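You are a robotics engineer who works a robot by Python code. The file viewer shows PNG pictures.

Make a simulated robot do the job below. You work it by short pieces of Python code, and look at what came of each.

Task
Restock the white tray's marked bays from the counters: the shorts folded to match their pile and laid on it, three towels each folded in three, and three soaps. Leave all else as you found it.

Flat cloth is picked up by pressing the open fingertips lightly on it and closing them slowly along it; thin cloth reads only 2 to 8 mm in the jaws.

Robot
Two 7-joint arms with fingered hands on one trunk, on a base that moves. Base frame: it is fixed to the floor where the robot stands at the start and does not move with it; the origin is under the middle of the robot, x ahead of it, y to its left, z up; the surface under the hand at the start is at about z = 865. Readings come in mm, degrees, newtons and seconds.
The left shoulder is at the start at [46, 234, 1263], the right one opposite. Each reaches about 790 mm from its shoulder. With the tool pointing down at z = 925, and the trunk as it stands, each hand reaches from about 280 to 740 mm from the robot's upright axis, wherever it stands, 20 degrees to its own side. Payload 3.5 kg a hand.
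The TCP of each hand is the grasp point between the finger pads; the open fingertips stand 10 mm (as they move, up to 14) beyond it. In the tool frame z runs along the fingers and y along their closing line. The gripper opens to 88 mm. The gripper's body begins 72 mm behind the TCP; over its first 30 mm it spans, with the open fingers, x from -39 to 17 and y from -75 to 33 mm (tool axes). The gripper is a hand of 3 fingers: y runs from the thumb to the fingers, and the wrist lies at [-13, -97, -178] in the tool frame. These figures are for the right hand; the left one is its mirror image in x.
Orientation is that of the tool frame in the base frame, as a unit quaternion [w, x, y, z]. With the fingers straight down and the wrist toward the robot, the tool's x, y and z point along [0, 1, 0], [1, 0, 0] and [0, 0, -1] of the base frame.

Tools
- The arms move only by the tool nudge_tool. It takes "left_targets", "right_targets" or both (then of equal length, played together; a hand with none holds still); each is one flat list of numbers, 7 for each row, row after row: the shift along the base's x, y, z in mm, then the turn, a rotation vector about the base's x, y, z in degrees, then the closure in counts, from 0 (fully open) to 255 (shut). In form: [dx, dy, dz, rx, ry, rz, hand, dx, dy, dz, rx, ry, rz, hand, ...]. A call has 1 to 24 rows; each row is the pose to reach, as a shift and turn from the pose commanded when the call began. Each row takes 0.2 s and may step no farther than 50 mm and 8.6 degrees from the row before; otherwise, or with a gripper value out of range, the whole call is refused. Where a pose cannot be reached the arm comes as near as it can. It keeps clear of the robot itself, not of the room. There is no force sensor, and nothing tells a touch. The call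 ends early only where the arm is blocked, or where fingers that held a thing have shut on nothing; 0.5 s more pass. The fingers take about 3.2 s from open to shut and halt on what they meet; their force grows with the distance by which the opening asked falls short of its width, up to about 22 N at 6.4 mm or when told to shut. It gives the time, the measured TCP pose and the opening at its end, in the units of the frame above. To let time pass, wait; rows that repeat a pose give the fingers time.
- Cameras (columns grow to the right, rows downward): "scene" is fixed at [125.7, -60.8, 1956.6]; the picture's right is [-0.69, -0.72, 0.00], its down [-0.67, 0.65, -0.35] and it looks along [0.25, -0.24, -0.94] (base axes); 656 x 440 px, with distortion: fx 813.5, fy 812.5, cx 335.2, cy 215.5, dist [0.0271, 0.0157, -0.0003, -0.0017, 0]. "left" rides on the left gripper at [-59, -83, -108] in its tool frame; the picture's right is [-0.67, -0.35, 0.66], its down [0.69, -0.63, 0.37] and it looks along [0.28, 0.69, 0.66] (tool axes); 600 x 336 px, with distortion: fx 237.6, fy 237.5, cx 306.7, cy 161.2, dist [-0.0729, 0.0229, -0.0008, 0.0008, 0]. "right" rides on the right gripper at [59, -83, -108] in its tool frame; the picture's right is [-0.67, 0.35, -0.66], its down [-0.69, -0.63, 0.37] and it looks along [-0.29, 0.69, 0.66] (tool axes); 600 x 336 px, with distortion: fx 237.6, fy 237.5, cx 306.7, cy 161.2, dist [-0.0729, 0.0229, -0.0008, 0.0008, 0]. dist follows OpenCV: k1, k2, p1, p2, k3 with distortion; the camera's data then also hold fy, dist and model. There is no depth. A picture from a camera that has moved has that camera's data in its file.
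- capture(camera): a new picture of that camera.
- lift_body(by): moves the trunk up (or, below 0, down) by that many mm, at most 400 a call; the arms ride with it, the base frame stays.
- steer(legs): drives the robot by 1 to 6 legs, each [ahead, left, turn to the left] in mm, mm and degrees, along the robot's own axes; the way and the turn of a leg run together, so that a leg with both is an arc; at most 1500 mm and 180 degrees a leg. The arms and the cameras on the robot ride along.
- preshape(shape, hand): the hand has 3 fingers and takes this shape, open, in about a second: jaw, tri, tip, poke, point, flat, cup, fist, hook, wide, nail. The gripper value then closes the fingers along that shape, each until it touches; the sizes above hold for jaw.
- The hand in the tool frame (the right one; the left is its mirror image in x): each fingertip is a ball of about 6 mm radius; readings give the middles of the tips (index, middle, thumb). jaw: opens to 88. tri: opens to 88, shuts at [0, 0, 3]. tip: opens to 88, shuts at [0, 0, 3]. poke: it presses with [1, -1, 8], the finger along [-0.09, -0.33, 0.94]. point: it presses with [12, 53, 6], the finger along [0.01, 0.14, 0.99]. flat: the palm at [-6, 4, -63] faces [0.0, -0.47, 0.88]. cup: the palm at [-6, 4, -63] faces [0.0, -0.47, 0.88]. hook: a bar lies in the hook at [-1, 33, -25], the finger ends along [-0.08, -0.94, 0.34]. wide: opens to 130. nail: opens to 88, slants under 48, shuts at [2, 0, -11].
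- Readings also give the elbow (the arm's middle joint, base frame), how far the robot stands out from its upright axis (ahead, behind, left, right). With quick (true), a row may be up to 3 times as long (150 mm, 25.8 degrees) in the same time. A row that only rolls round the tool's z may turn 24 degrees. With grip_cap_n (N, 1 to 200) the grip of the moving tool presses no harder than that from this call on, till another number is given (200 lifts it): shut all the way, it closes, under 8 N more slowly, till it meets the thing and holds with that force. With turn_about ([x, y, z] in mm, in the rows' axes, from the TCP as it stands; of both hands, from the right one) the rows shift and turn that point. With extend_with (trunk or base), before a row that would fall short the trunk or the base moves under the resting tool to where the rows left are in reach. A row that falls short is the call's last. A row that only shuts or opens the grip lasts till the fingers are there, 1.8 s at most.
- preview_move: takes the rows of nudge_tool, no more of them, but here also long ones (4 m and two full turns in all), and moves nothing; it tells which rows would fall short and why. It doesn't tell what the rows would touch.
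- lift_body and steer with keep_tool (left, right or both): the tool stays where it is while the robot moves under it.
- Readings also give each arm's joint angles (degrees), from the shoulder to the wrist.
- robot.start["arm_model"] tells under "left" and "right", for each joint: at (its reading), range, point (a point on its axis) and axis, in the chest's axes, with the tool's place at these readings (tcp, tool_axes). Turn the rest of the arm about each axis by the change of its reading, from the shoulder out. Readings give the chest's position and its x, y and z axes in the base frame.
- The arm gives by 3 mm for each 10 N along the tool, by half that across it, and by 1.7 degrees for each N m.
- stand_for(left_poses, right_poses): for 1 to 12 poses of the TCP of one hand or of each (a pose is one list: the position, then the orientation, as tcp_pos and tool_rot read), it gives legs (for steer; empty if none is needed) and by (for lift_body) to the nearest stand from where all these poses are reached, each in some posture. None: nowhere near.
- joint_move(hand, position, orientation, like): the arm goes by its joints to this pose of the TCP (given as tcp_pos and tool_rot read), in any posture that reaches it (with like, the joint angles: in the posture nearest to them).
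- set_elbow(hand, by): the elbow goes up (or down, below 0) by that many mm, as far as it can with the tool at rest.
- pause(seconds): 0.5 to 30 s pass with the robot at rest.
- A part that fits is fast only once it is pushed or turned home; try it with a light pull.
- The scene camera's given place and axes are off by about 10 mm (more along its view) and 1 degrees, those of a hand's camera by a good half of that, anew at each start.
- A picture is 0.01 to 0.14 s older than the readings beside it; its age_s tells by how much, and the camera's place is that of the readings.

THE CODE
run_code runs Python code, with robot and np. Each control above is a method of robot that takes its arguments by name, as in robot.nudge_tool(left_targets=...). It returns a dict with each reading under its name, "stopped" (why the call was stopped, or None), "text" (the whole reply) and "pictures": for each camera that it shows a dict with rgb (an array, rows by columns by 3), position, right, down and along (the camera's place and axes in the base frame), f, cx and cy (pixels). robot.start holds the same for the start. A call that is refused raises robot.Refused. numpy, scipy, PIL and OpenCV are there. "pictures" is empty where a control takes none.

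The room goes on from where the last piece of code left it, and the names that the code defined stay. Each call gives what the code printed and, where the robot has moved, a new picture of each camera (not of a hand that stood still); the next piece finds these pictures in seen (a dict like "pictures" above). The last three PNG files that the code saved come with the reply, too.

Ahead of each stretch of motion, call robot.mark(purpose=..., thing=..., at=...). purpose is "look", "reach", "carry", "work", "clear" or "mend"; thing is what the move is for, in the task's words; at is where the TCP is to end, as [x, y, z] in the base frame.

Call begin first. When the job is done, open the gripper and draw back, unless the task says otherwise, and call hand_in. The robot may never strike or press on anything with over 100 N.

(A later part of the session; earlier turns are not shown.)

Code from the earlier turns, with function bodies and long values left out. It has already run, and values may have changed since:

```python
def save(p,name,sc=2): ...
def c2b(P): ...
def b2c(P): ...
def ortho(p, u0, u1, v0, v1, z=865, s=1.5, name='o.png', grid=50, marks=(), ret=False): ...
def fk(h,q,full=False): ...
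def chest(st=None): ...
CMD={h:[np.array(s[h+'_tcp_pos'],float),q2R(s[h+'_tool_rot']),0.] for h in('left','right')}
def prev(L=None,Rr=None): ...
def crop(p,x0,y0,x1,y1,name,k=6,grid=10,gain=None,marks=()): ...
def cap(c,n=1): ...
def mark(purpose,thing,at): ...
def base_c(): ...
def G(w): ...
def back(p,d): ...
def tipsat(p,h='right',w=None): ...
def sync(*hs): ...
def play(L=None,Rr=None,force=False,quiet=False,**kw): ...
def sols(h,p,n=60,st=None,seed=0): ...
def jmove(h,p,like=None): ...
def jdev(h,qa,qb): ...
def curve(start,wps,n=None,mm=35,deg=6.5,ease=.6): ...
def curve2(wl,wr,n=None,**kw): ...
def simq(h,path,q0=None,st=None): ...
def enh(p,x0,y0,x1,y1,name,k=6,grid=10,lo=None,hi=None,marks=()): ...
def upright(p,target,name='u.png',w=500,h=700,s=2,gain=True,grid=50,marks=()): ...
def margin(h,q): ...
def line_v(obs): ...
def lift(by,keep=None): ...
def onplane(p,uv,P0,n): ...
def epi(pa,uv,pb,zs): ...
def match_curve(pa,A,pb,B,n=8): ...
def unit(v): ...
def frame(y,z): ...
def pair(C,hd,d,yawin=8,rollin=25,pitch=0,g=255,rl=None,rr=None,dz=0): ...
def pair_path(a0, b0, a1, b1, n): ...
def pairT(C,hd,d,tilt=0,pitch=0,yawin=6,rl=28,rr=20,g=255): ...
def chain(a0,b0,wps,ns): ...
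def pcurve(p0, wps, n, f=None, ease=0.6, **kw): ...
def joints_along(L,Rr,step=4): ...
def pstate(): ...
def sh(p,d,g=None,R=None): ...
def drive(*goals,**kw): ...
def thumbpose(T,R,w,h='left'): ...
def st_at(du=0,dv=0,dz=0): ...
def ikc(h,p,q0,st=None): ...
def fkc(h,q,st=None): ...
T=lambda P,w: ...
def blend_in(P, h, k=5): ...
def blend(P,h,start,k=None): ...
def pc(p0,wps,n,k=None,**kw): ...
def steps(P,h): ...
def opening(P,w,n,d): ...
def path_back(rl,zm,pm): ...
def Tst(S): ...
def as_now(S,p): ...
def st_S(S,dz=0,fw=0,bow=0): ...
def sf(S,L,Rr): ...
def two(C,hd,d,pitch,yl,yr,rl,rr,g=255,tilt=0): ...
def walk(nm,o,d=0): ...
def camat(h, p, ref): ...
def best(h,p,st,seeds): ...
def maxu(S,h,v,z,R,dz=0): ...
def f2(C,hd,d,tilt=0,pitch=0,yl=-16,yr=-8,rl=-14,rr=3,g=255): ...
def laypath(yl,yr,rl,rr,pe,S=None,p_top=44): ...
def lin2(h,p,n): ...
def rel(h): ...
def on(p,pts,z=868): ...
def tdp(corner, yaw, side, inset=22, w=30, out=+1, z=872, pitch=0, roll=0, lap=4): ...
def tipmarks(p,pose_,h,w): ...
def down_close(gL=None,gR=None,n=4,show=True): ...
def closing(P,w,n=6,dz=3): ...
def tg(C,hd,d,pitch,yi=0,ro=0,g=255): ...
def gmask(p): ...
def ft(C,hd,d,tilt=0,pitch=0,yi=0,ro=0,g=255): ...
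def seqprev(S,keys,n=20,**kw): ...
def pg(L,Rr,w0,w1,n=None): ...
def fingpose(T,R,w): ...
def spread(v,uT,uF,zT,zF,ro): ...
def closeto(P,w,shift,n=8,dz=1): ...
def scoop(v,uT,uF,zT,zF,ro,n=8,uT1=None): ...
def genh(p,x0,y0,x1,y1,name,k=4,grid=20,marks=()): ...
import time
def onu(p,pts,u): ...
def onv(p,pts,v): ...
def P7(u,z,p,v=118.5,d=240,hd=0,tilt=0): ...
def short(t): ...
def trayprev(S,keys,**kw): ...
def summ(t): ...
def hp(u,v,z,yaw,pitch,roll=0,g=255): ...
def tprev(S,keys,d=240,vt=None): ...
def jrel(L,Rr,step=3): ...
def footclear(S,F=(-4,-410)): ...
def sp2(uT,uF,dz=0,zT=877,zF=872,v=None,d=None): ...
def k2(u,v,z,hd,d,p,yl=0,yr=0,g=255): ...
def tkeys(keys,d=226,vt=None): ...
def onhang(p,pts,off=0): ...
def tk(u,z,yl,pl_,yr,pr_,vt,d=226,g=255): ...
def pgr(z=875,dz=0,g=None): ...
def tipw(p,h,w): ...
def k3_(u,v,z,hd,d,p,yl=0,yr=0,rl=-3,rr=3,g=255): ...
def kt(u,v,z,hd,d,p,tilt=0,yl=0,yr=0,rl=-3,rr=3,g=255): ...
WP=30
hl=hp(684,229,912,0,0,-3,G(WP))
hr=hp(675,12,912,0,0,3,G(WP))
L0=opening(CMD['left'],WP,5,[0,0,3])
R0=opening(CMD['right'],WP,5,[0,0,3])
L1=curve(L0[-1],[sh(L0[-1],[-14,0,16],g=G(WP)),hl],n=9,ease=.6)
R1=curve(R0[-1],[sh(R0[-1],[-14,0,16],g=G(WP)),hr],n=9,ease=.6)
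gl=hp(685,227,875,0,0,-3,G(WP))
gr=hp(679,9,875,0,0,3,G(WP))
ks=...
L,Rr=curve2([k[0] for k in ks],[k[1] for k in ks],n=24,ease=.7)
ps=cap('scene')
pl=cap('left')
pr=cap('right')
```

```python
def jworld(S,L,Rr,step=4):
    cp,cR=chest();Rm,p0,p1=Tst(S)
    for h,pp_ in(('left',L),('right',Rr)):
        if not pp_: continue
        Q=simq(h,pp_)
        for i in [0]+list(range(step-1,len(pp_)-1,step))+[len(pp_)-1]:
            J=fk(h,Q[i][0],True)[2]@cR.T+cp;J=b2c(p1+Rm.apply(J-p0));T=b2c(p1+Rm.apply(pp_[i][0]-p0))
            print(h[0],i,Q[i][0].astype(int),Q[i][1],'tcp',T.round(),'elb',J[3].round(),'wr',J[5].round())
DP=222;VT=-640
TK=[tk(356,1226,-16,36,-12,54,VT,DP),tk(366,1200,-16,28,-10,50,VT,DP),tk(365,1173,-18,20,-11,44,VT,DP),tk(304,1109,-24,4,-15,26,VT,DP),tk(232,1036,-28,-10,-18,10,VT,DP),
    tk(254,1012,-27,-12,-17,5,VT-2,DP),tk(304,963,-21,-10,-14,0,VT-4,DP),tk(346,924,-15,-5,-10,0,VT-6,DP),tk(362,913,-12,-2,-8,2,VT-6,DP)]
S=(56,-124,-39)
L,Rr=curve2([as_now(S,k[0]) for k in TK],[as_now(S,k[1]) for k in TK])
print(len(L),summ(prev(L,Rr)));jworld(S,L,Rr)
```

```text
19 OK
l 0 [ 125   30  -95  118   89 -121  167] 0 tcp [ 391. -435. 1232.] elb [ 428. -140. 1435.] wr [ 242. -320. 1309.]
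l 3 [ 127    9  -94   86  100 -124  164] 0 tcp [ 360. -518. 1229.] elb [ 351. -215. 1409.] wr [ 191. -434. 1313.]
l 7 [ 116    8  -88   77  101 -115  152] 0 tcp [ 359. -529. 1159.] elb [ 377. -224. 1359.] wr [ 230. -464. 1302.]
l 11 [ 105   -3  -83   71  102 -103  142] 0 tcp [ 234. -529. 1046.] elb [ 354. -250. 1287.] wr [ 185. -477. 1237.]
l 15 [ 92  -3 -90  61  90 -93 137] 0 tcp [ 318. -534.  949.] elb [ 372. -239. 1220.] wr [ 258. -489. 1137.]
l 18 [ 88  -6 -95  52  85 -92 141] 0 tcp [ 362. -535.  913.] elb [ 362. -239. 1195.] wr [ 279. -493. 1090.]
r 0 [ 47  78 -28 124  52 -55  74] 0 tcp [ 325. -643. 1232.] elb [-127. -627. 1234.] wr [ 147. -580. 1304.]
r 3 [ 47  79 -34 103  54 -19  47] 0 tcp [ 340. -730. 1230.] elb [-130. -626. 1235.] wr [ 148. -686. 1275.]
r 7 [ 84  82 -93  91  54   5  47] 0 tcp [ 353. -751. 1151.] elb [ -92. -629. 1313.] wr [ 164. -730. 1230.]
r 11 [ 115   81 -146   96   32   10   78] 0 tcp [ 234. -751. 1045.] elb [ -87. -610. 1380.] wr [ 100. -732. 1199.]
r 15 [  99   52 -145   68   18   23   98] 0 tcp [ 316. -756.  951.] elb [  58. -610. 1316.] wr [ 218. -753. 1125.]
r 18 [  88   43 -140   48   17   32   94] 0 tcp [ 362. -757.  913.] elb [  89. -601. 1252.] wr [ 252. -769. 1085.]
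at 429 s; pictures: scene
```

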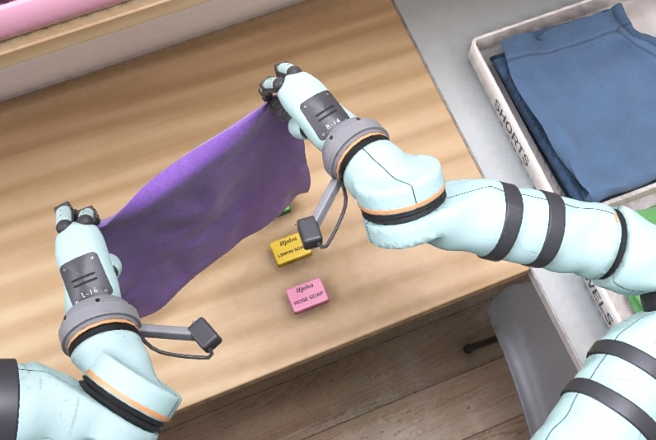

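```python
def TKf(p0,p1,p2,p3,yr,dz=0,du=0):
    return [tk(356+du,1217+dz*.3,-16,36,yr-2,p0,VT,DP),tk(366+du,1197+dz*.8,-16,28,yr,p1,VT,DP),tk(365+du,1173+dz,-18,20,yr,p2,VT,DP),tk(304+du,1109+dz,-24,4,yr-2,p3,VT,DP),tk(232+du,1036+dz,-28,-10,-18,4,VT,DP),
    tk(254+du,1012+dz,-27,-12,-17,2,VT-2,DP),tk(304+du,963+dz,-21,-10,-14,0,VT-4,DP),tk(346+du,924+dz,-15,-5,-10,0,VT-6,DP),tk(362+du,913+dz,-12,-2,-8,2,VT-6,DP)]
for a in[(48,44,36,18,-14),(48,42,32,14,-20)]:
    TK=TKf(*a);L,Rr=curve2([as_now(S,k[0]) for k in TK],[as_now(S,k[1]) for k in TK])
    print(a,len(L),summ(prev(L,Rr)));jworld(S,None,Rr,3)
```

```text
(48, 44, 36, 18, -14) 19 OK
r 0 [ 48  78 -28 124  53 -56  74] 0 tcp [ 324. -644. 1232.] elb [-125. -628. 1236.] wr [ 148. -578. 1310.]
r 2 [ 46  79 -30 111  55 -36  58] 0 tcp [ 332. -704. 1229.] elb [-132. -626. 1234.] wr [ 148. -648. 1292.]
r 5 [ 61  78 -54  93  75 -10  24] 0 tcp [ 365. -751. 1202.] elb [-100. -633. 1257.] wr [ 176. -714. 1258.]
r 8 [ 69  81 -68  91 102 -27  10] 0 tcp [ 327. -751. 1130.] elb [-101. -632. 1281.] wr [ 168. -728. 1250.]
r 11 [ 64  87 -72  94 110 -37   8] 0 tcp [ 235. -751. 1046.] elb [-135. -625. 1283.] wr [ 120. -738. 1212.]
r 14 [ 65  69 -74  76 111 -42   2] 0 tcp [ 295. -755.  972.] elb [ -54. -636. 1233.] wr [ 196. -751. 1153.]
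r 17 [ 63  52 -70  54 117 -45 -15] 0 tcp [ 349. -757.  921.] elb [  16. -618. 1181.] wr [ 250. -761. 1096.]
r 18 [ 62  49 -68  49 120 -45 -21] 0 tcp [ 362. -757.  913.] elb [  26. -612. 1170.] wr [ 253. -765. 1083.]
(48, 42, 32, 14, -20) 20 OK
r 0 [ 48  78 -28 124  53 -58  76] 0 tcp [ 326. -642. 1232.] elb [-125. -628. 1236.] wr [ 148. -578. 1310.]
r 2 [ 46  77 -29 112  51 -42  63] 0 tcp [ 335. -702. 1229.] elb [-126. -627. 1227.] wr [ 154. -639. 1291.]
r 5 [ 50  73 -36  97  52 -25  48] 0 tcp [ 361. -751. 1211.] elb [-102. -631. 1219.] wr [ 174. -697. 1263.]
r 8 [ 65  76 -57  91  84 -35  32] 0 tcp [ 350. -751. 1151.] elb [ -84. -635. 1261.] wr [ 192. -712. 1265.]
r 11 [ 59  85 -60  95 102 -42  17] 0 tcp [ 254. -751. 1069.] elb [-132. -626. 1271.] wr [ 134. -729. 1235.]
r 14 [ 58  73 -63  82 106 -46   8] 0 tcp [ 275. -754.  991.] elb [ -85. -634. 1228.] wr [ 172. -748. 1169.]
r 17 [ 59  56 -63  61 109 -49  -7] 0 tcp [ 335. -757.  934.] elb [ -11. -623. 1179.] wr [ 232. -760. 1108.]
r 19 [ 59  47 -59  49 113 -49 -18] 0 tcp [ 362. -757.  913.] elb [  27. -608. 1157.] wr [ 258. -762. 1083.]
at 429 s; pictures: scene
```

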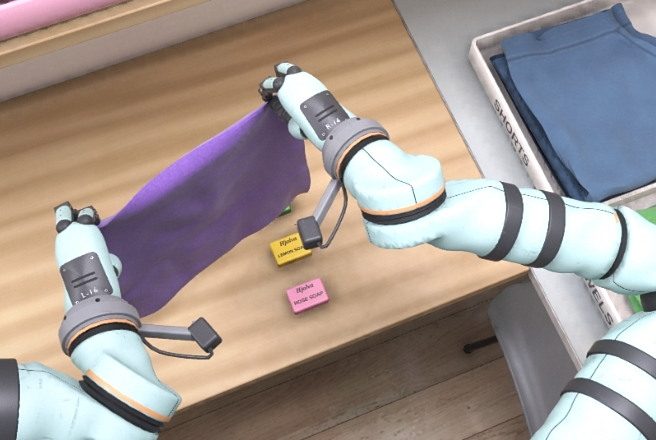

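```python
mark('carry','purple towel',c2b([366,VT,1197]))
r=drive(S)
TK=TKf(49,44,35,17,-16)
L2,R2=curve2([k[0] for k in TK],[k[1] for k in TK]);print(summ(prev(L2,R2)))
a0=tk(0,0,0,0,0,0,0)
L,Rr=curve2([k[0] for k in TK[:2]],[k[1] for k in TK[:2]],n=12,ease=.8)
jworld(base_c(),None,Rr,3)
r=play(L,Rr)
time.sleep(1)
ps=cap('scene'); pl=cap('left'); pr=cap('right')
save(ps,'s.png',2);save(pl,'l.png',2); save(pr,'r.png',2)
```

```text
drive [[104.0, -218.0, -39.0]] -> [  54.7 -119.2  -39.3] None
t=432.4 left c=[ 396.4 -410.9 1233.1] err=[0. 0. 0.] 0.0deg w=3.2 q=[125, 37, -95, 126, 86, -120, 166]
   right c=[ 314.9 -617.4 1233. ] err=[0. 0. 0.] 0.0deg w=0.8 q=[50, 77, -29, 129, 54, -66, 82]
OK
r 0 [ 49  77 -28 127  53 -62  79] 0 tcp [ 317. -626. 1233.] elb [-127. -626. 1235.] wr [ 142. -559. 1312.]
r 2 [ 48  77 -29 119  52 -51  70] 0 tcp [ 327. -663. 1232.] elb [-128. -626. 1232.] wr [ 149. -600. 1304.]
r 5 [ 49  75 -32 104  52 -32  53] 0 tcp [ 345. -724. 1227.] elb [-119. -627. 1225.] wr [ 159. -669. 1287.]
r 8 [ 51  74 -38  96  54 -17  42] 0 tcp [ 356. -751. 1217.] elb [-110. -629. 1224.] wr [ 165. -701. 1262.]
r 11 [ 61  76 -53  92  67 -13  33] 0 tcp [ 366. -751. 1197.] elb [ -98. -632. 1251.] wr [ 178. -712. 1257.]
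t=435.7 left c=[ 366.1 -528.7 1196.5] err=[ 0.1  0.3 -0.5] 0.2deg w=3.2 q=[120, 7, -90, 78, 102, -126, 161]
   right c=[ 365.9 -751.6 1197.5] err=[-0.1 -0.6  0.5] 0.1deg w=0.5 q=[60, 76, -51, 93, 67, -14, 33]
at 437 s; pictures: scene, right, left, s.png, l.png, r.png
```

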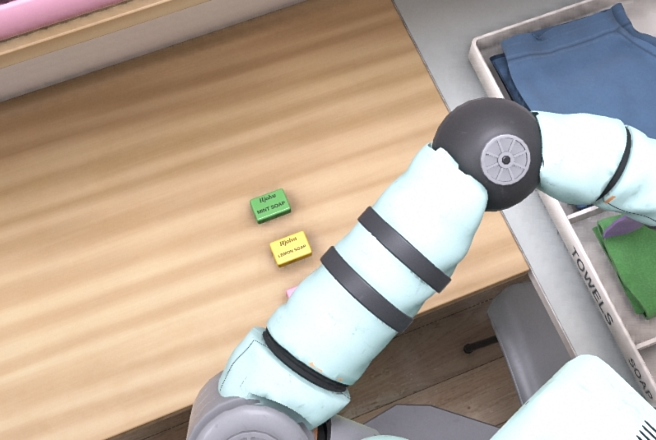

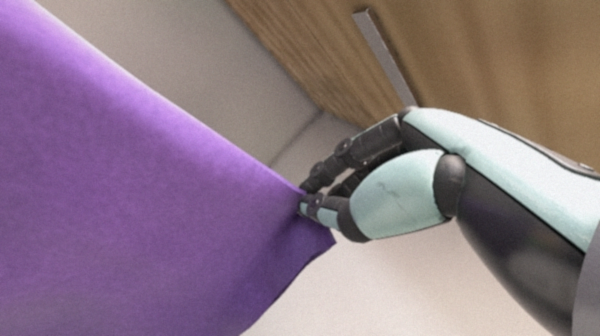

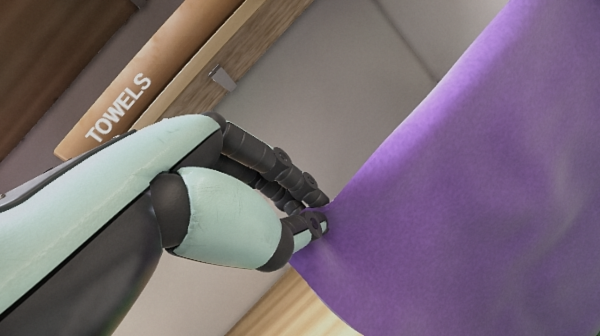

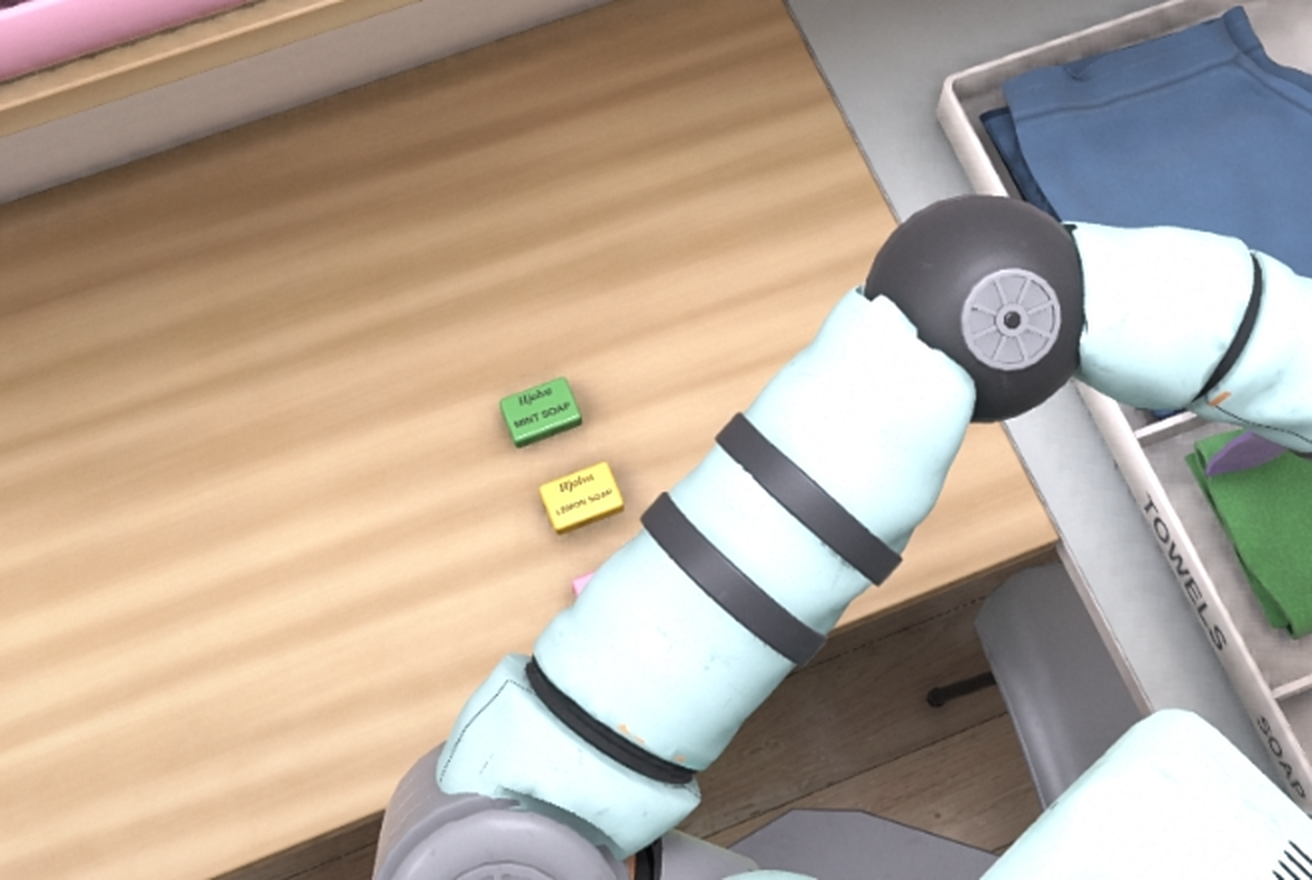

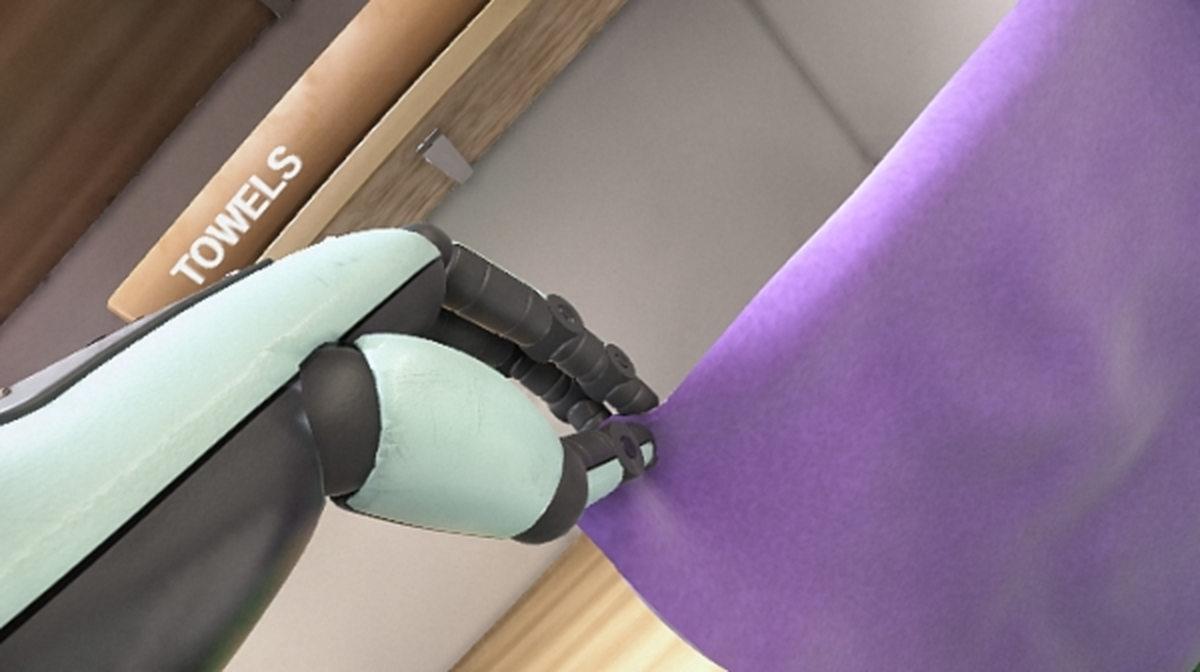

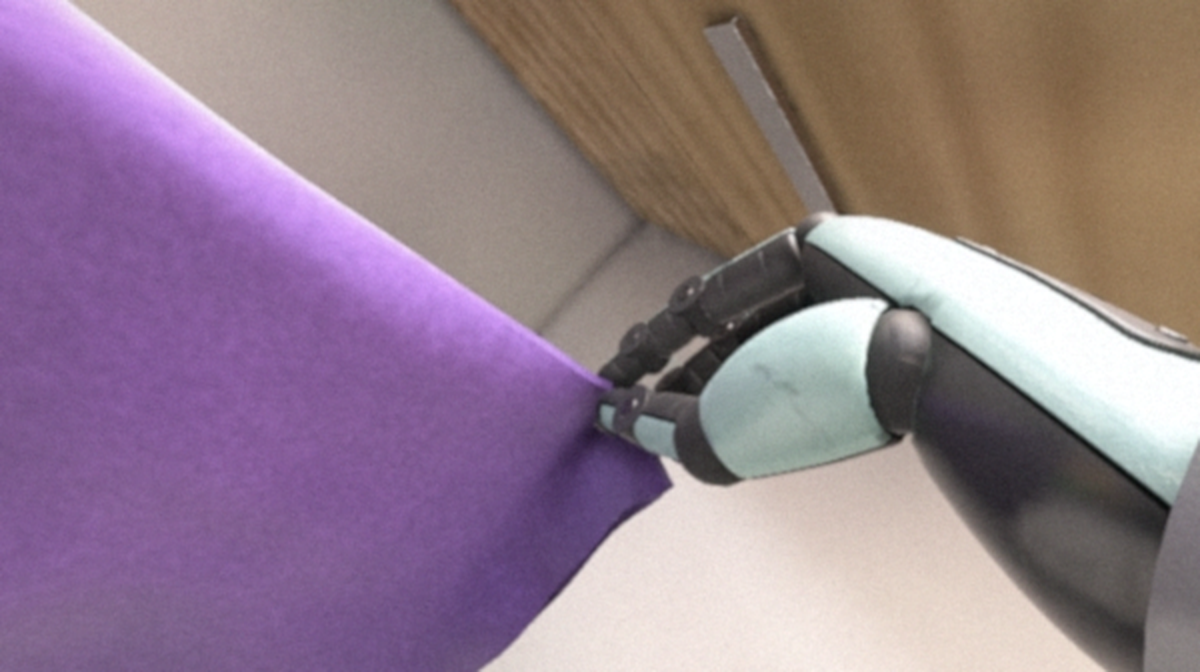

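```python
print(on(ps,[(1207/2,473/2),(1285/2,452/2)],z=905).round().tolist())
VT=-644
TK=TKf(49,44,35,17,-16,du=5)
TK[2]=tk(373,1176,-18,20,-16,36,VT,DP)
L,Rr=curve2([k[0] for k in TK[2:5]],[k[1] for k in TK[2:5]],n=13,ease=.7)
jworld(base_c(),None,Rr,4)
mark('work','purple towel',c2b([237,VT,1036]))
r=play(L,Rr)
ps=cap('scene'); pl=cap('left'); pr=cap('right')
ortho(pl,160,440,-860,-420,z=888,s=2.4,name='a.png',grid=20);save(pl,'l.png',2); save(pr,'r.png',2)
```

```text
[[365.0, -495.0, 905.0], [359.0, -552.0, 905.0]]
r 0 [ 63  76 -55  91  71 -14  29] 0 tcp [ 369. -752. 1193.] elb [ -95. -633. 1256.] wr [ 181. -715. 1261.]
r 3 [ 70  75 -64  87  89 -22  19] 0 tcp [ 369. -755. 1165.] elb [ -79. -634. 1271.] wr [ 194. -722. 1262.]
r 7 [ 68  81 -68  90 103 -35  14] 0 tcp [ 298. -755. 1098.] elb [-110. -630. 1278.] wr [ 156. -733. 1243.]
r 11 [ 64  84 -70  91 109 -40   9] 0 tcp [ 243. -755. 1042.] elb [-129. -627. 1275.] wr [ 127. -742. 1213.]
r 12 [ 64  84 -71  91 110 -41   9] 0 tcp [ 237. -755. 1036.] elb [-129. -627. 1275.] wr [ 126. -742. 1208.]
t=439.8 left c=[ 236.7 -533.2 1035.5] err=[-0.3 -0.2 -0.5] 0.2deg w=3.2 q=[104, -2, -84, 70, 102, -99, 139]
   right c=[ 236.7 -755.5 1035.9] err=[-0.3 -0.5 -0.1] 0.1deg w=0.8 q=[64, 84, -71, 92, 109, -41, 10]
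at 440 s; pictures: scene, right, left, a.png, l.png, r.png
```

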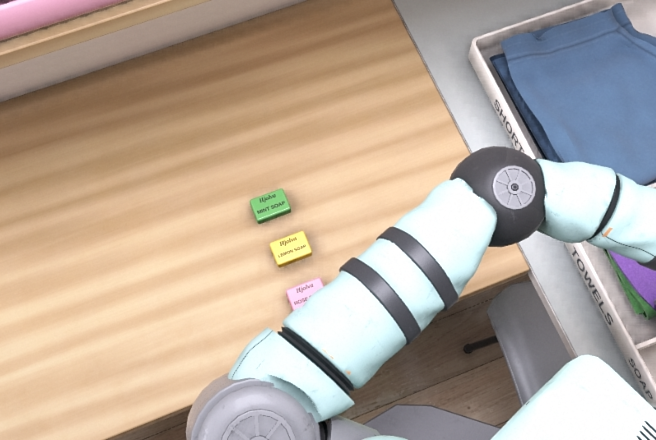

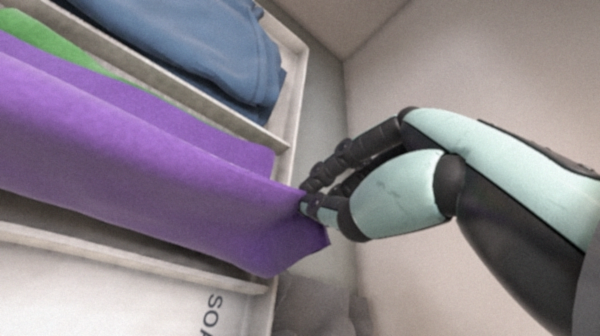

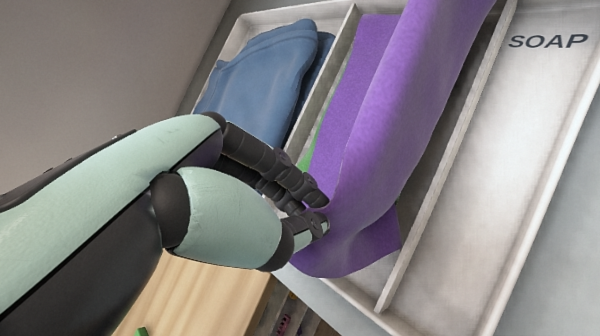

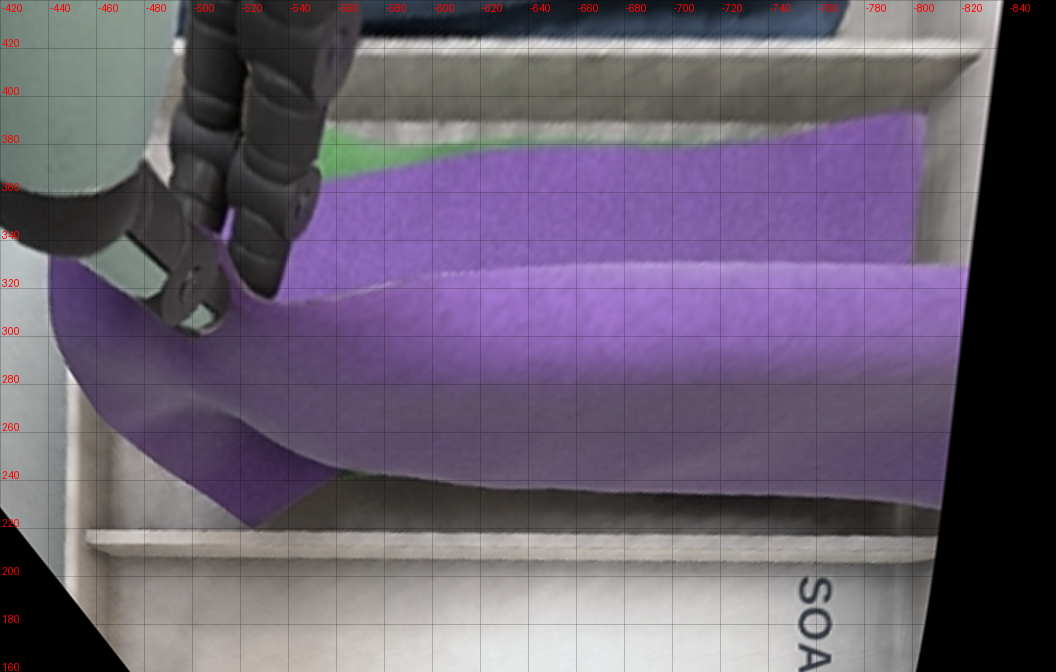

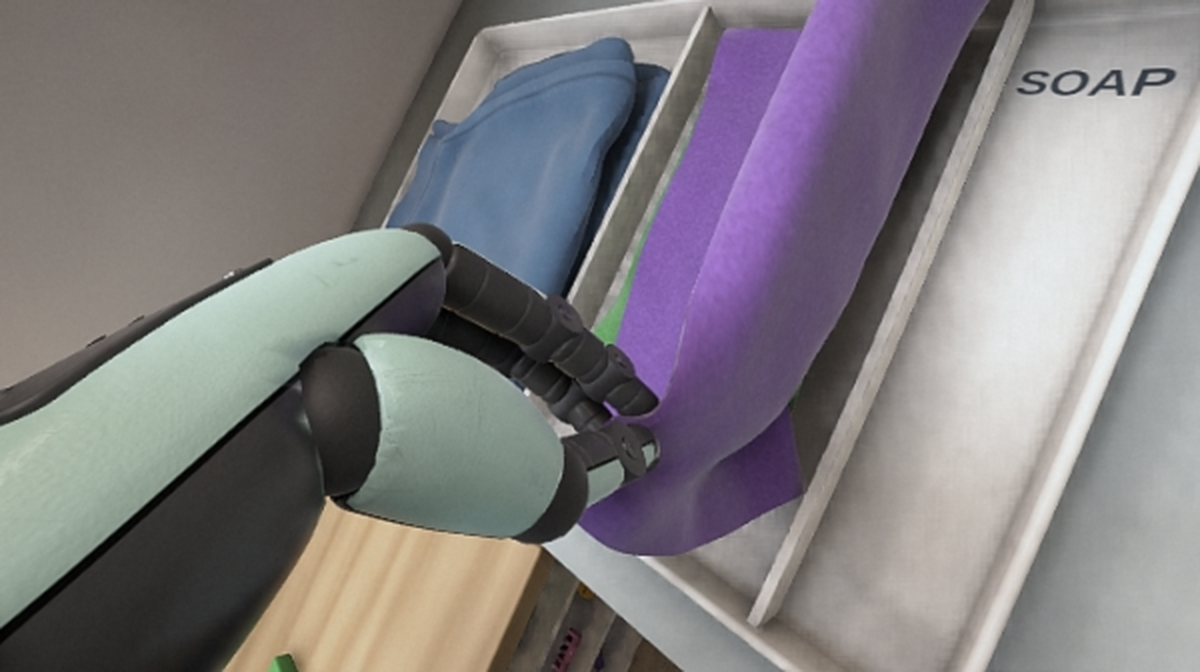

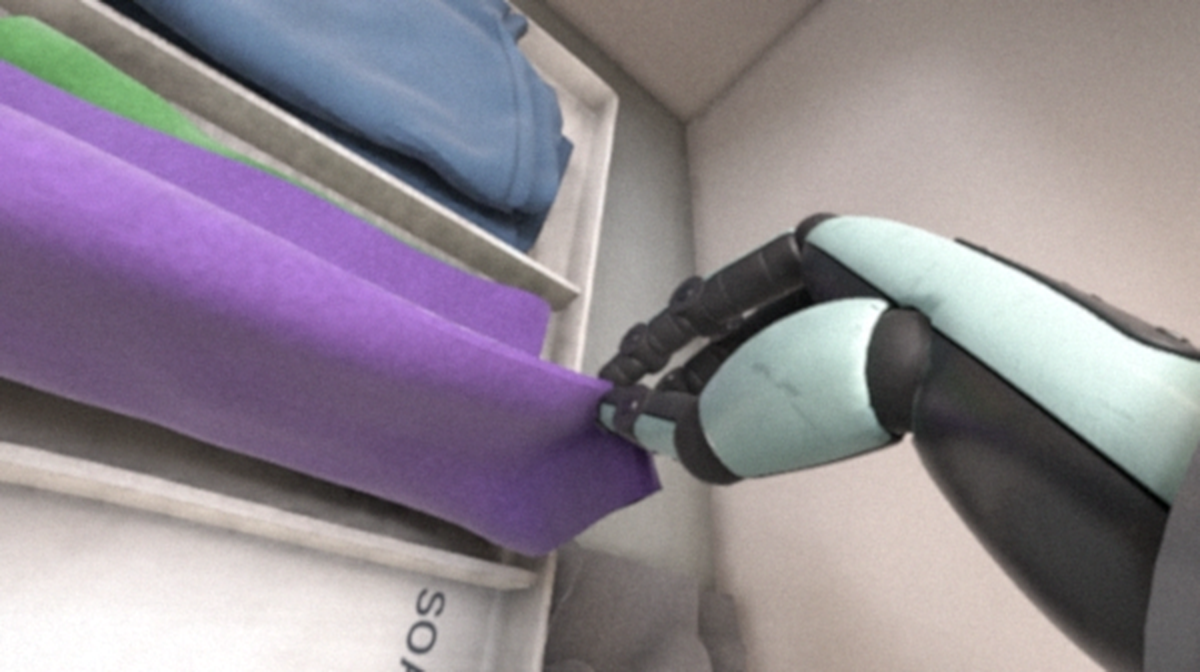

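```python
print(on(pr,[(2/2,61/2),(180/2,140/2),(380/2,228/2),(548/2,300/2)],z=888).round().tolist())
def tk2(u,z,yl,pl_,yr,pr_,vt,d,sk=0,g=255): return hp(u-sk,vt+d/2,z,yl,pl_,-3,g),hp(u+sk,vt-d/2,z,yr,pr_,3,g)
ks=[tk2(258,1012,-24,-10,-16,2,-645,DP,1),tk2(306,963,-16,-8,-12,0,-646,DP,2),tk2(347,926,-9,-4,-8,0,-646,DP,3),tk2(362,915,-6,0,-5,3,-646,DP,4)]
L,Rr=curve2([k[0] for k in ks],[k[1] for k in ks],n=13,ease=.7)
print(len(L),summ(prev(L,Rr)))
mark('work','purple towel',c2b([362,-646,915]))
r=play(L,Rr)
ps=cap('scene'); pl=cap('left'); pr=cap('right')
crop(ps,560,180,656,360,'a.png',k=5);save(pl,'l.png',2); save(pr,'r.png',2)
```

```text
[[363.0, -512.0, 888.0], [370.0, -572.0, 888.0], [382.0, -674.0, 888.0], [397.0, -797.0, 888.0]]
13 OK
t=443.8 left c=[ 358.  -534.5  914.6] err=[-0.   0.5 -0.4] 0.3deg w=3.2 q=[89, -8, -95, 49, 87, -97, 148]
   right c=[ 365.5 -756.8  915.5] err=[-0.5  0.2  0.5] 0.1deg w=0.8 q=[63, 47, -65, 46, 122, -48, -26]
at 444 s; pictures: scene, right, left, a.png, l.png, r.png
```

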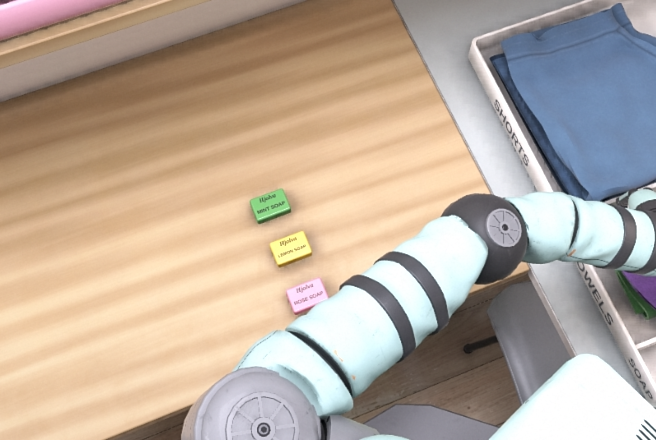

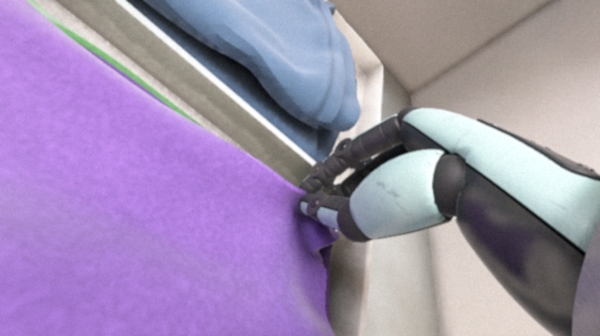

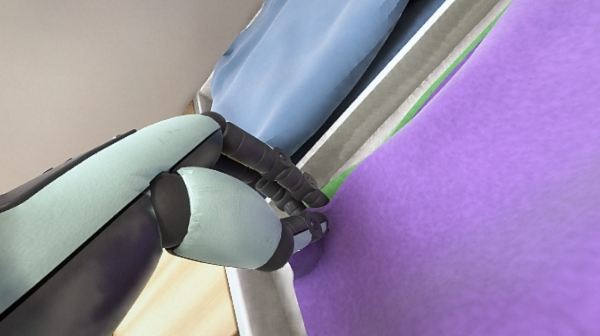

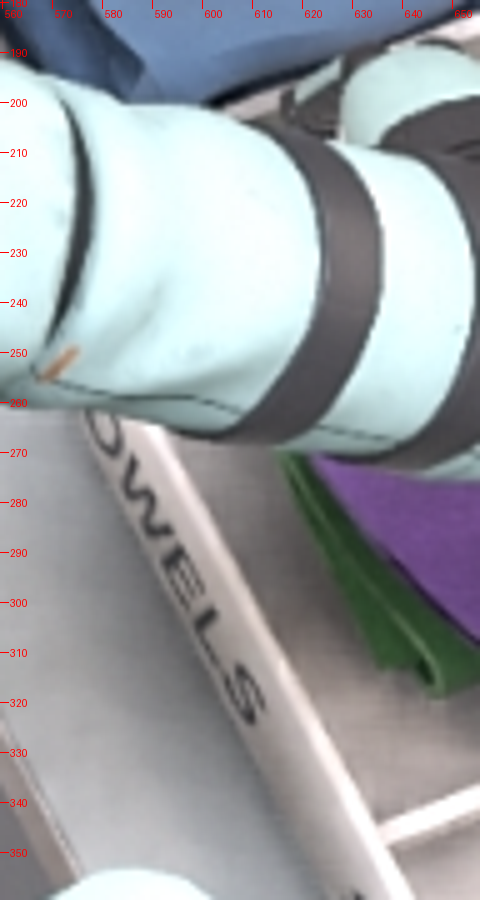

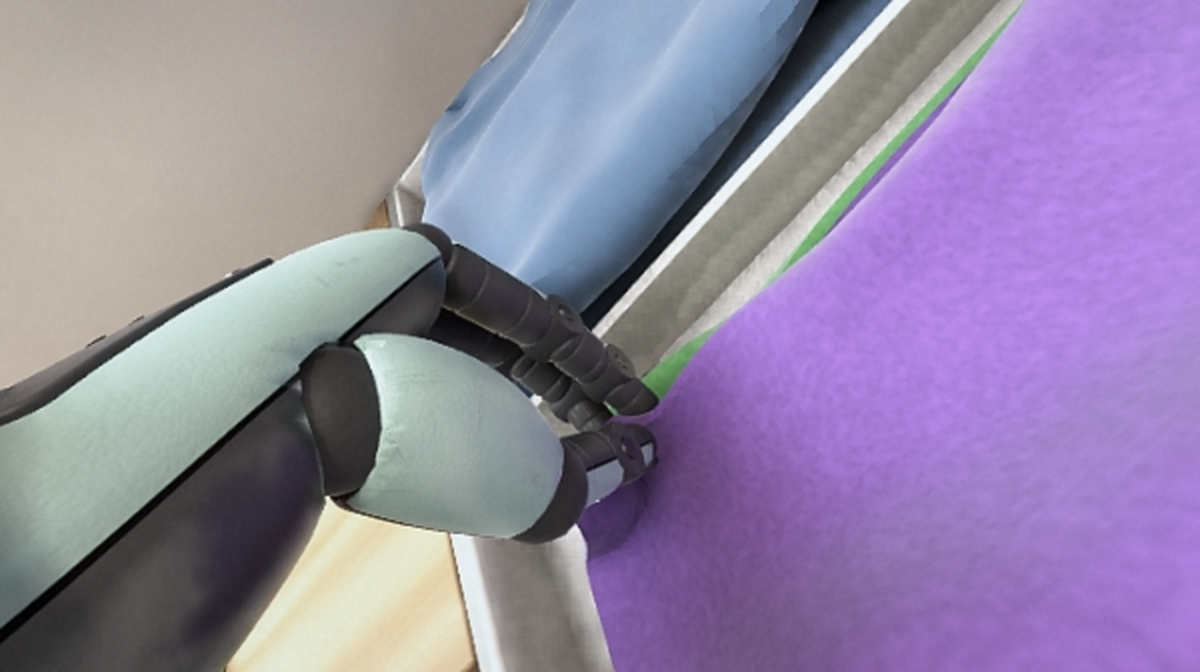

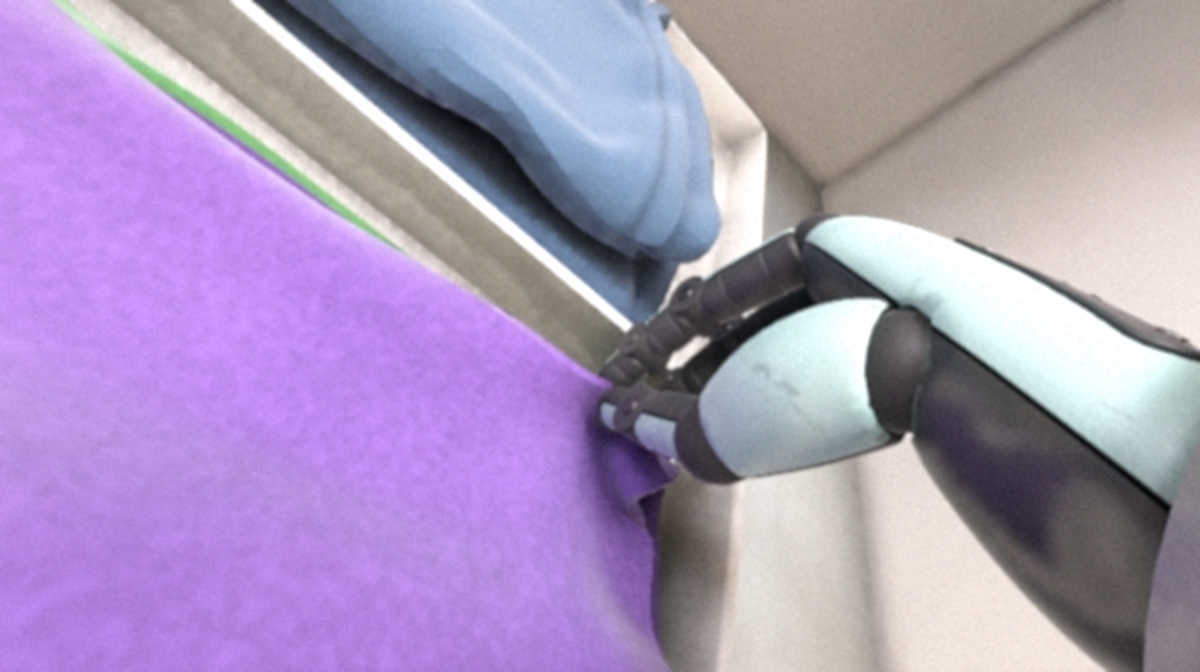

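```python
ps4=cap('scene',4)
ortho(ps4,180,400,-600,-440,z=895,s=5,name='a.png',grid=20)
ortho(pl,260,420,-760,-460,z=900,s=3.5,name='b.png',grid=20)
ortho(pr,260,420,-840,-540,z=900,s=3.5,name='c.png',grid=20)
```

```text
at 444 s; pictures: a.png, b.png, c.png
```

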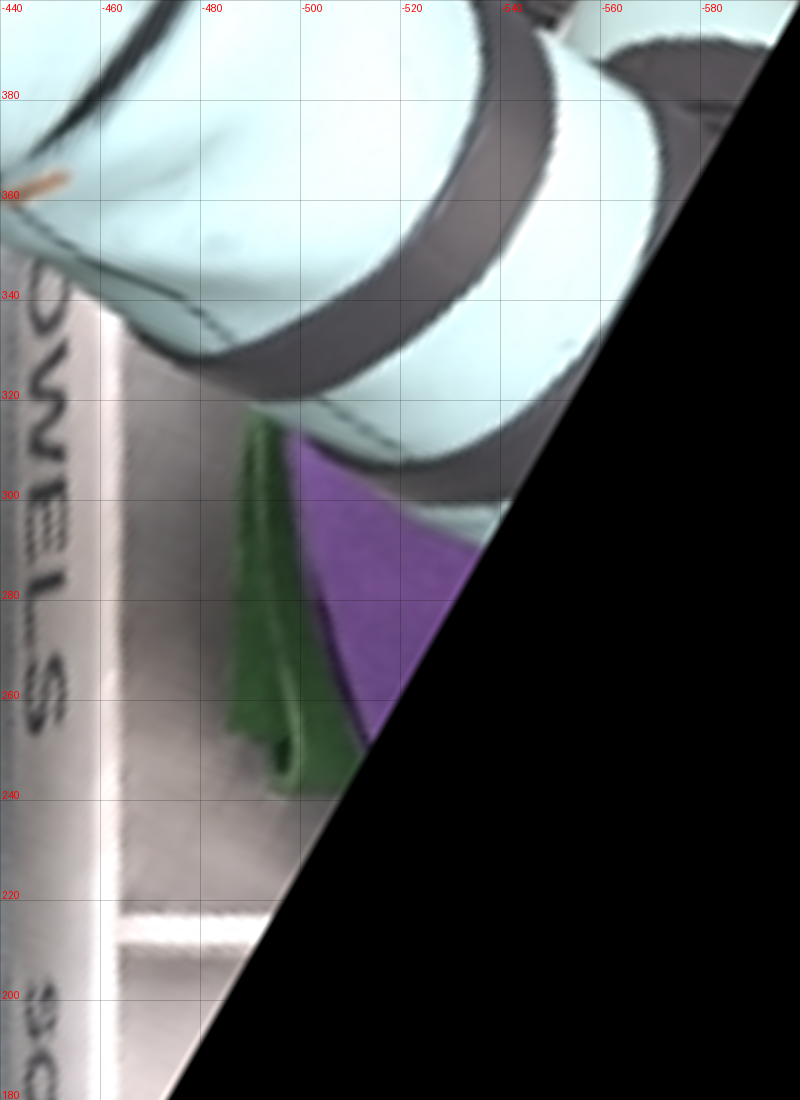

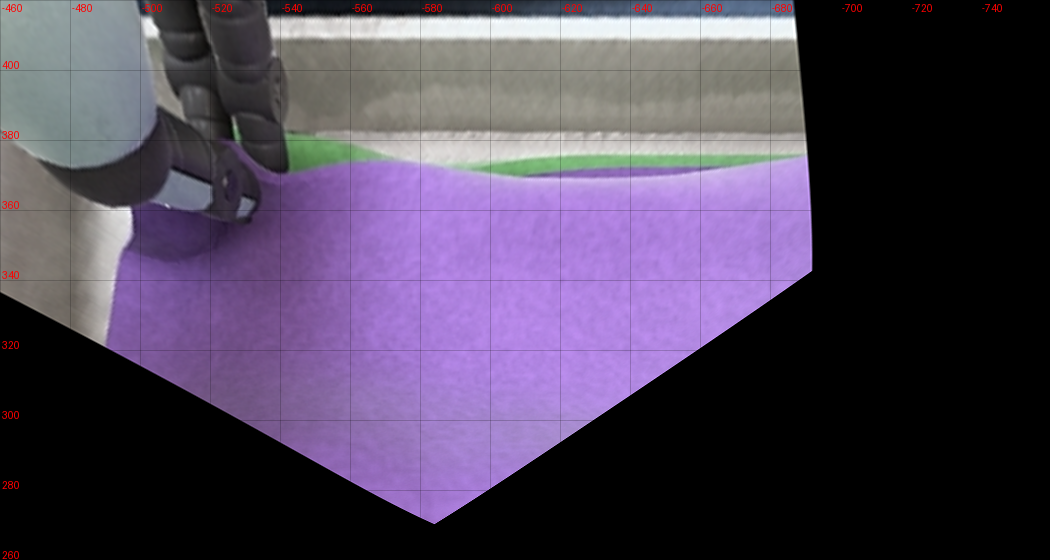

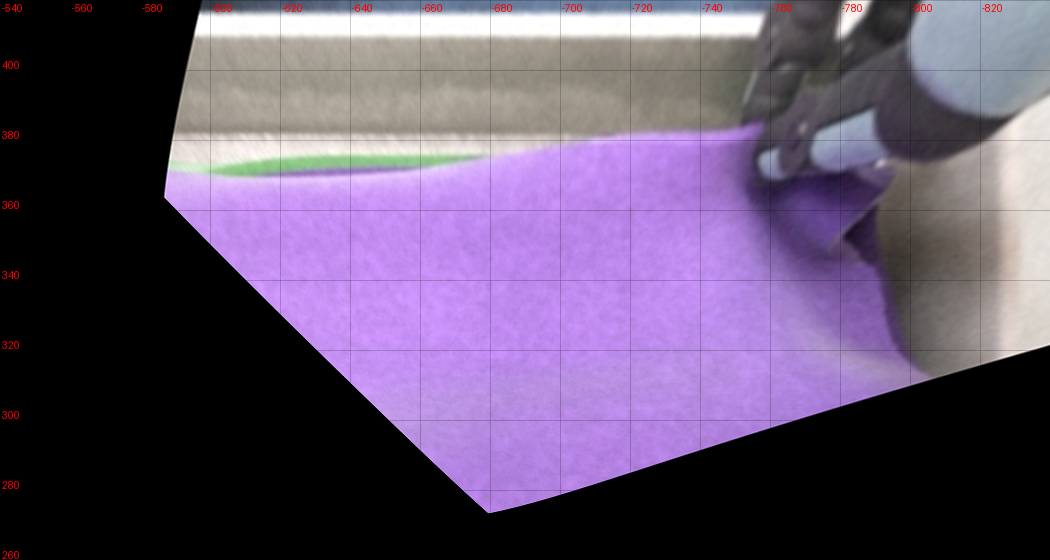

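```python
k1=tk2(367,918,-6,0,-5,3,-646,DP,3,g=G(20))
k2_=tk2(362,950,-10,-3,-7,2,-646,DP,2,g=G(28))
k3=tk2(318,1012,-22,-10,-14,0,-642,DP,0,g=G(32))
L=curve(CMD['left'],[k1[0]],n=5,ease=0)+[k1[0]]+curve(k1[0],[k2_[0],k3[0]],n=7,ease=.7)
Rr=curve(CMD['right'],[k1[1]],n=5,ease=0)+[k1[1]]+curve(k1[1],[k2_[1],k3[1]],n=7,ease=.7)
mark('clear','purple towel',c2b([318,-642,1012]))
r=play(L,Rr)
ps=cap('scene'); pl=cap('left'); pr=cap('right')
ortho(pl,160,440,-860,-420,z=895,s=2.4,name='a.png',grid=20);save(pl,'l.png',2); save(pr,'r.png',2)
```

```text
t=446.8 left c=[ 317.8 -530.  1011.9] err=[-0.2  1.  -0.1] 0.2deg w=30.0 q=[96, 4, -84, 69, 96, -100, 136]
   right c=[ 317.5 -752.7 1013.3] err=[-0.5  0.3  1.3] 0.3deg w=31.8 q=[71, 67, -74, 74, 112, -48, 6]
at 447 s; pictures: scene, right, left, a.png, l.png, r.png
```

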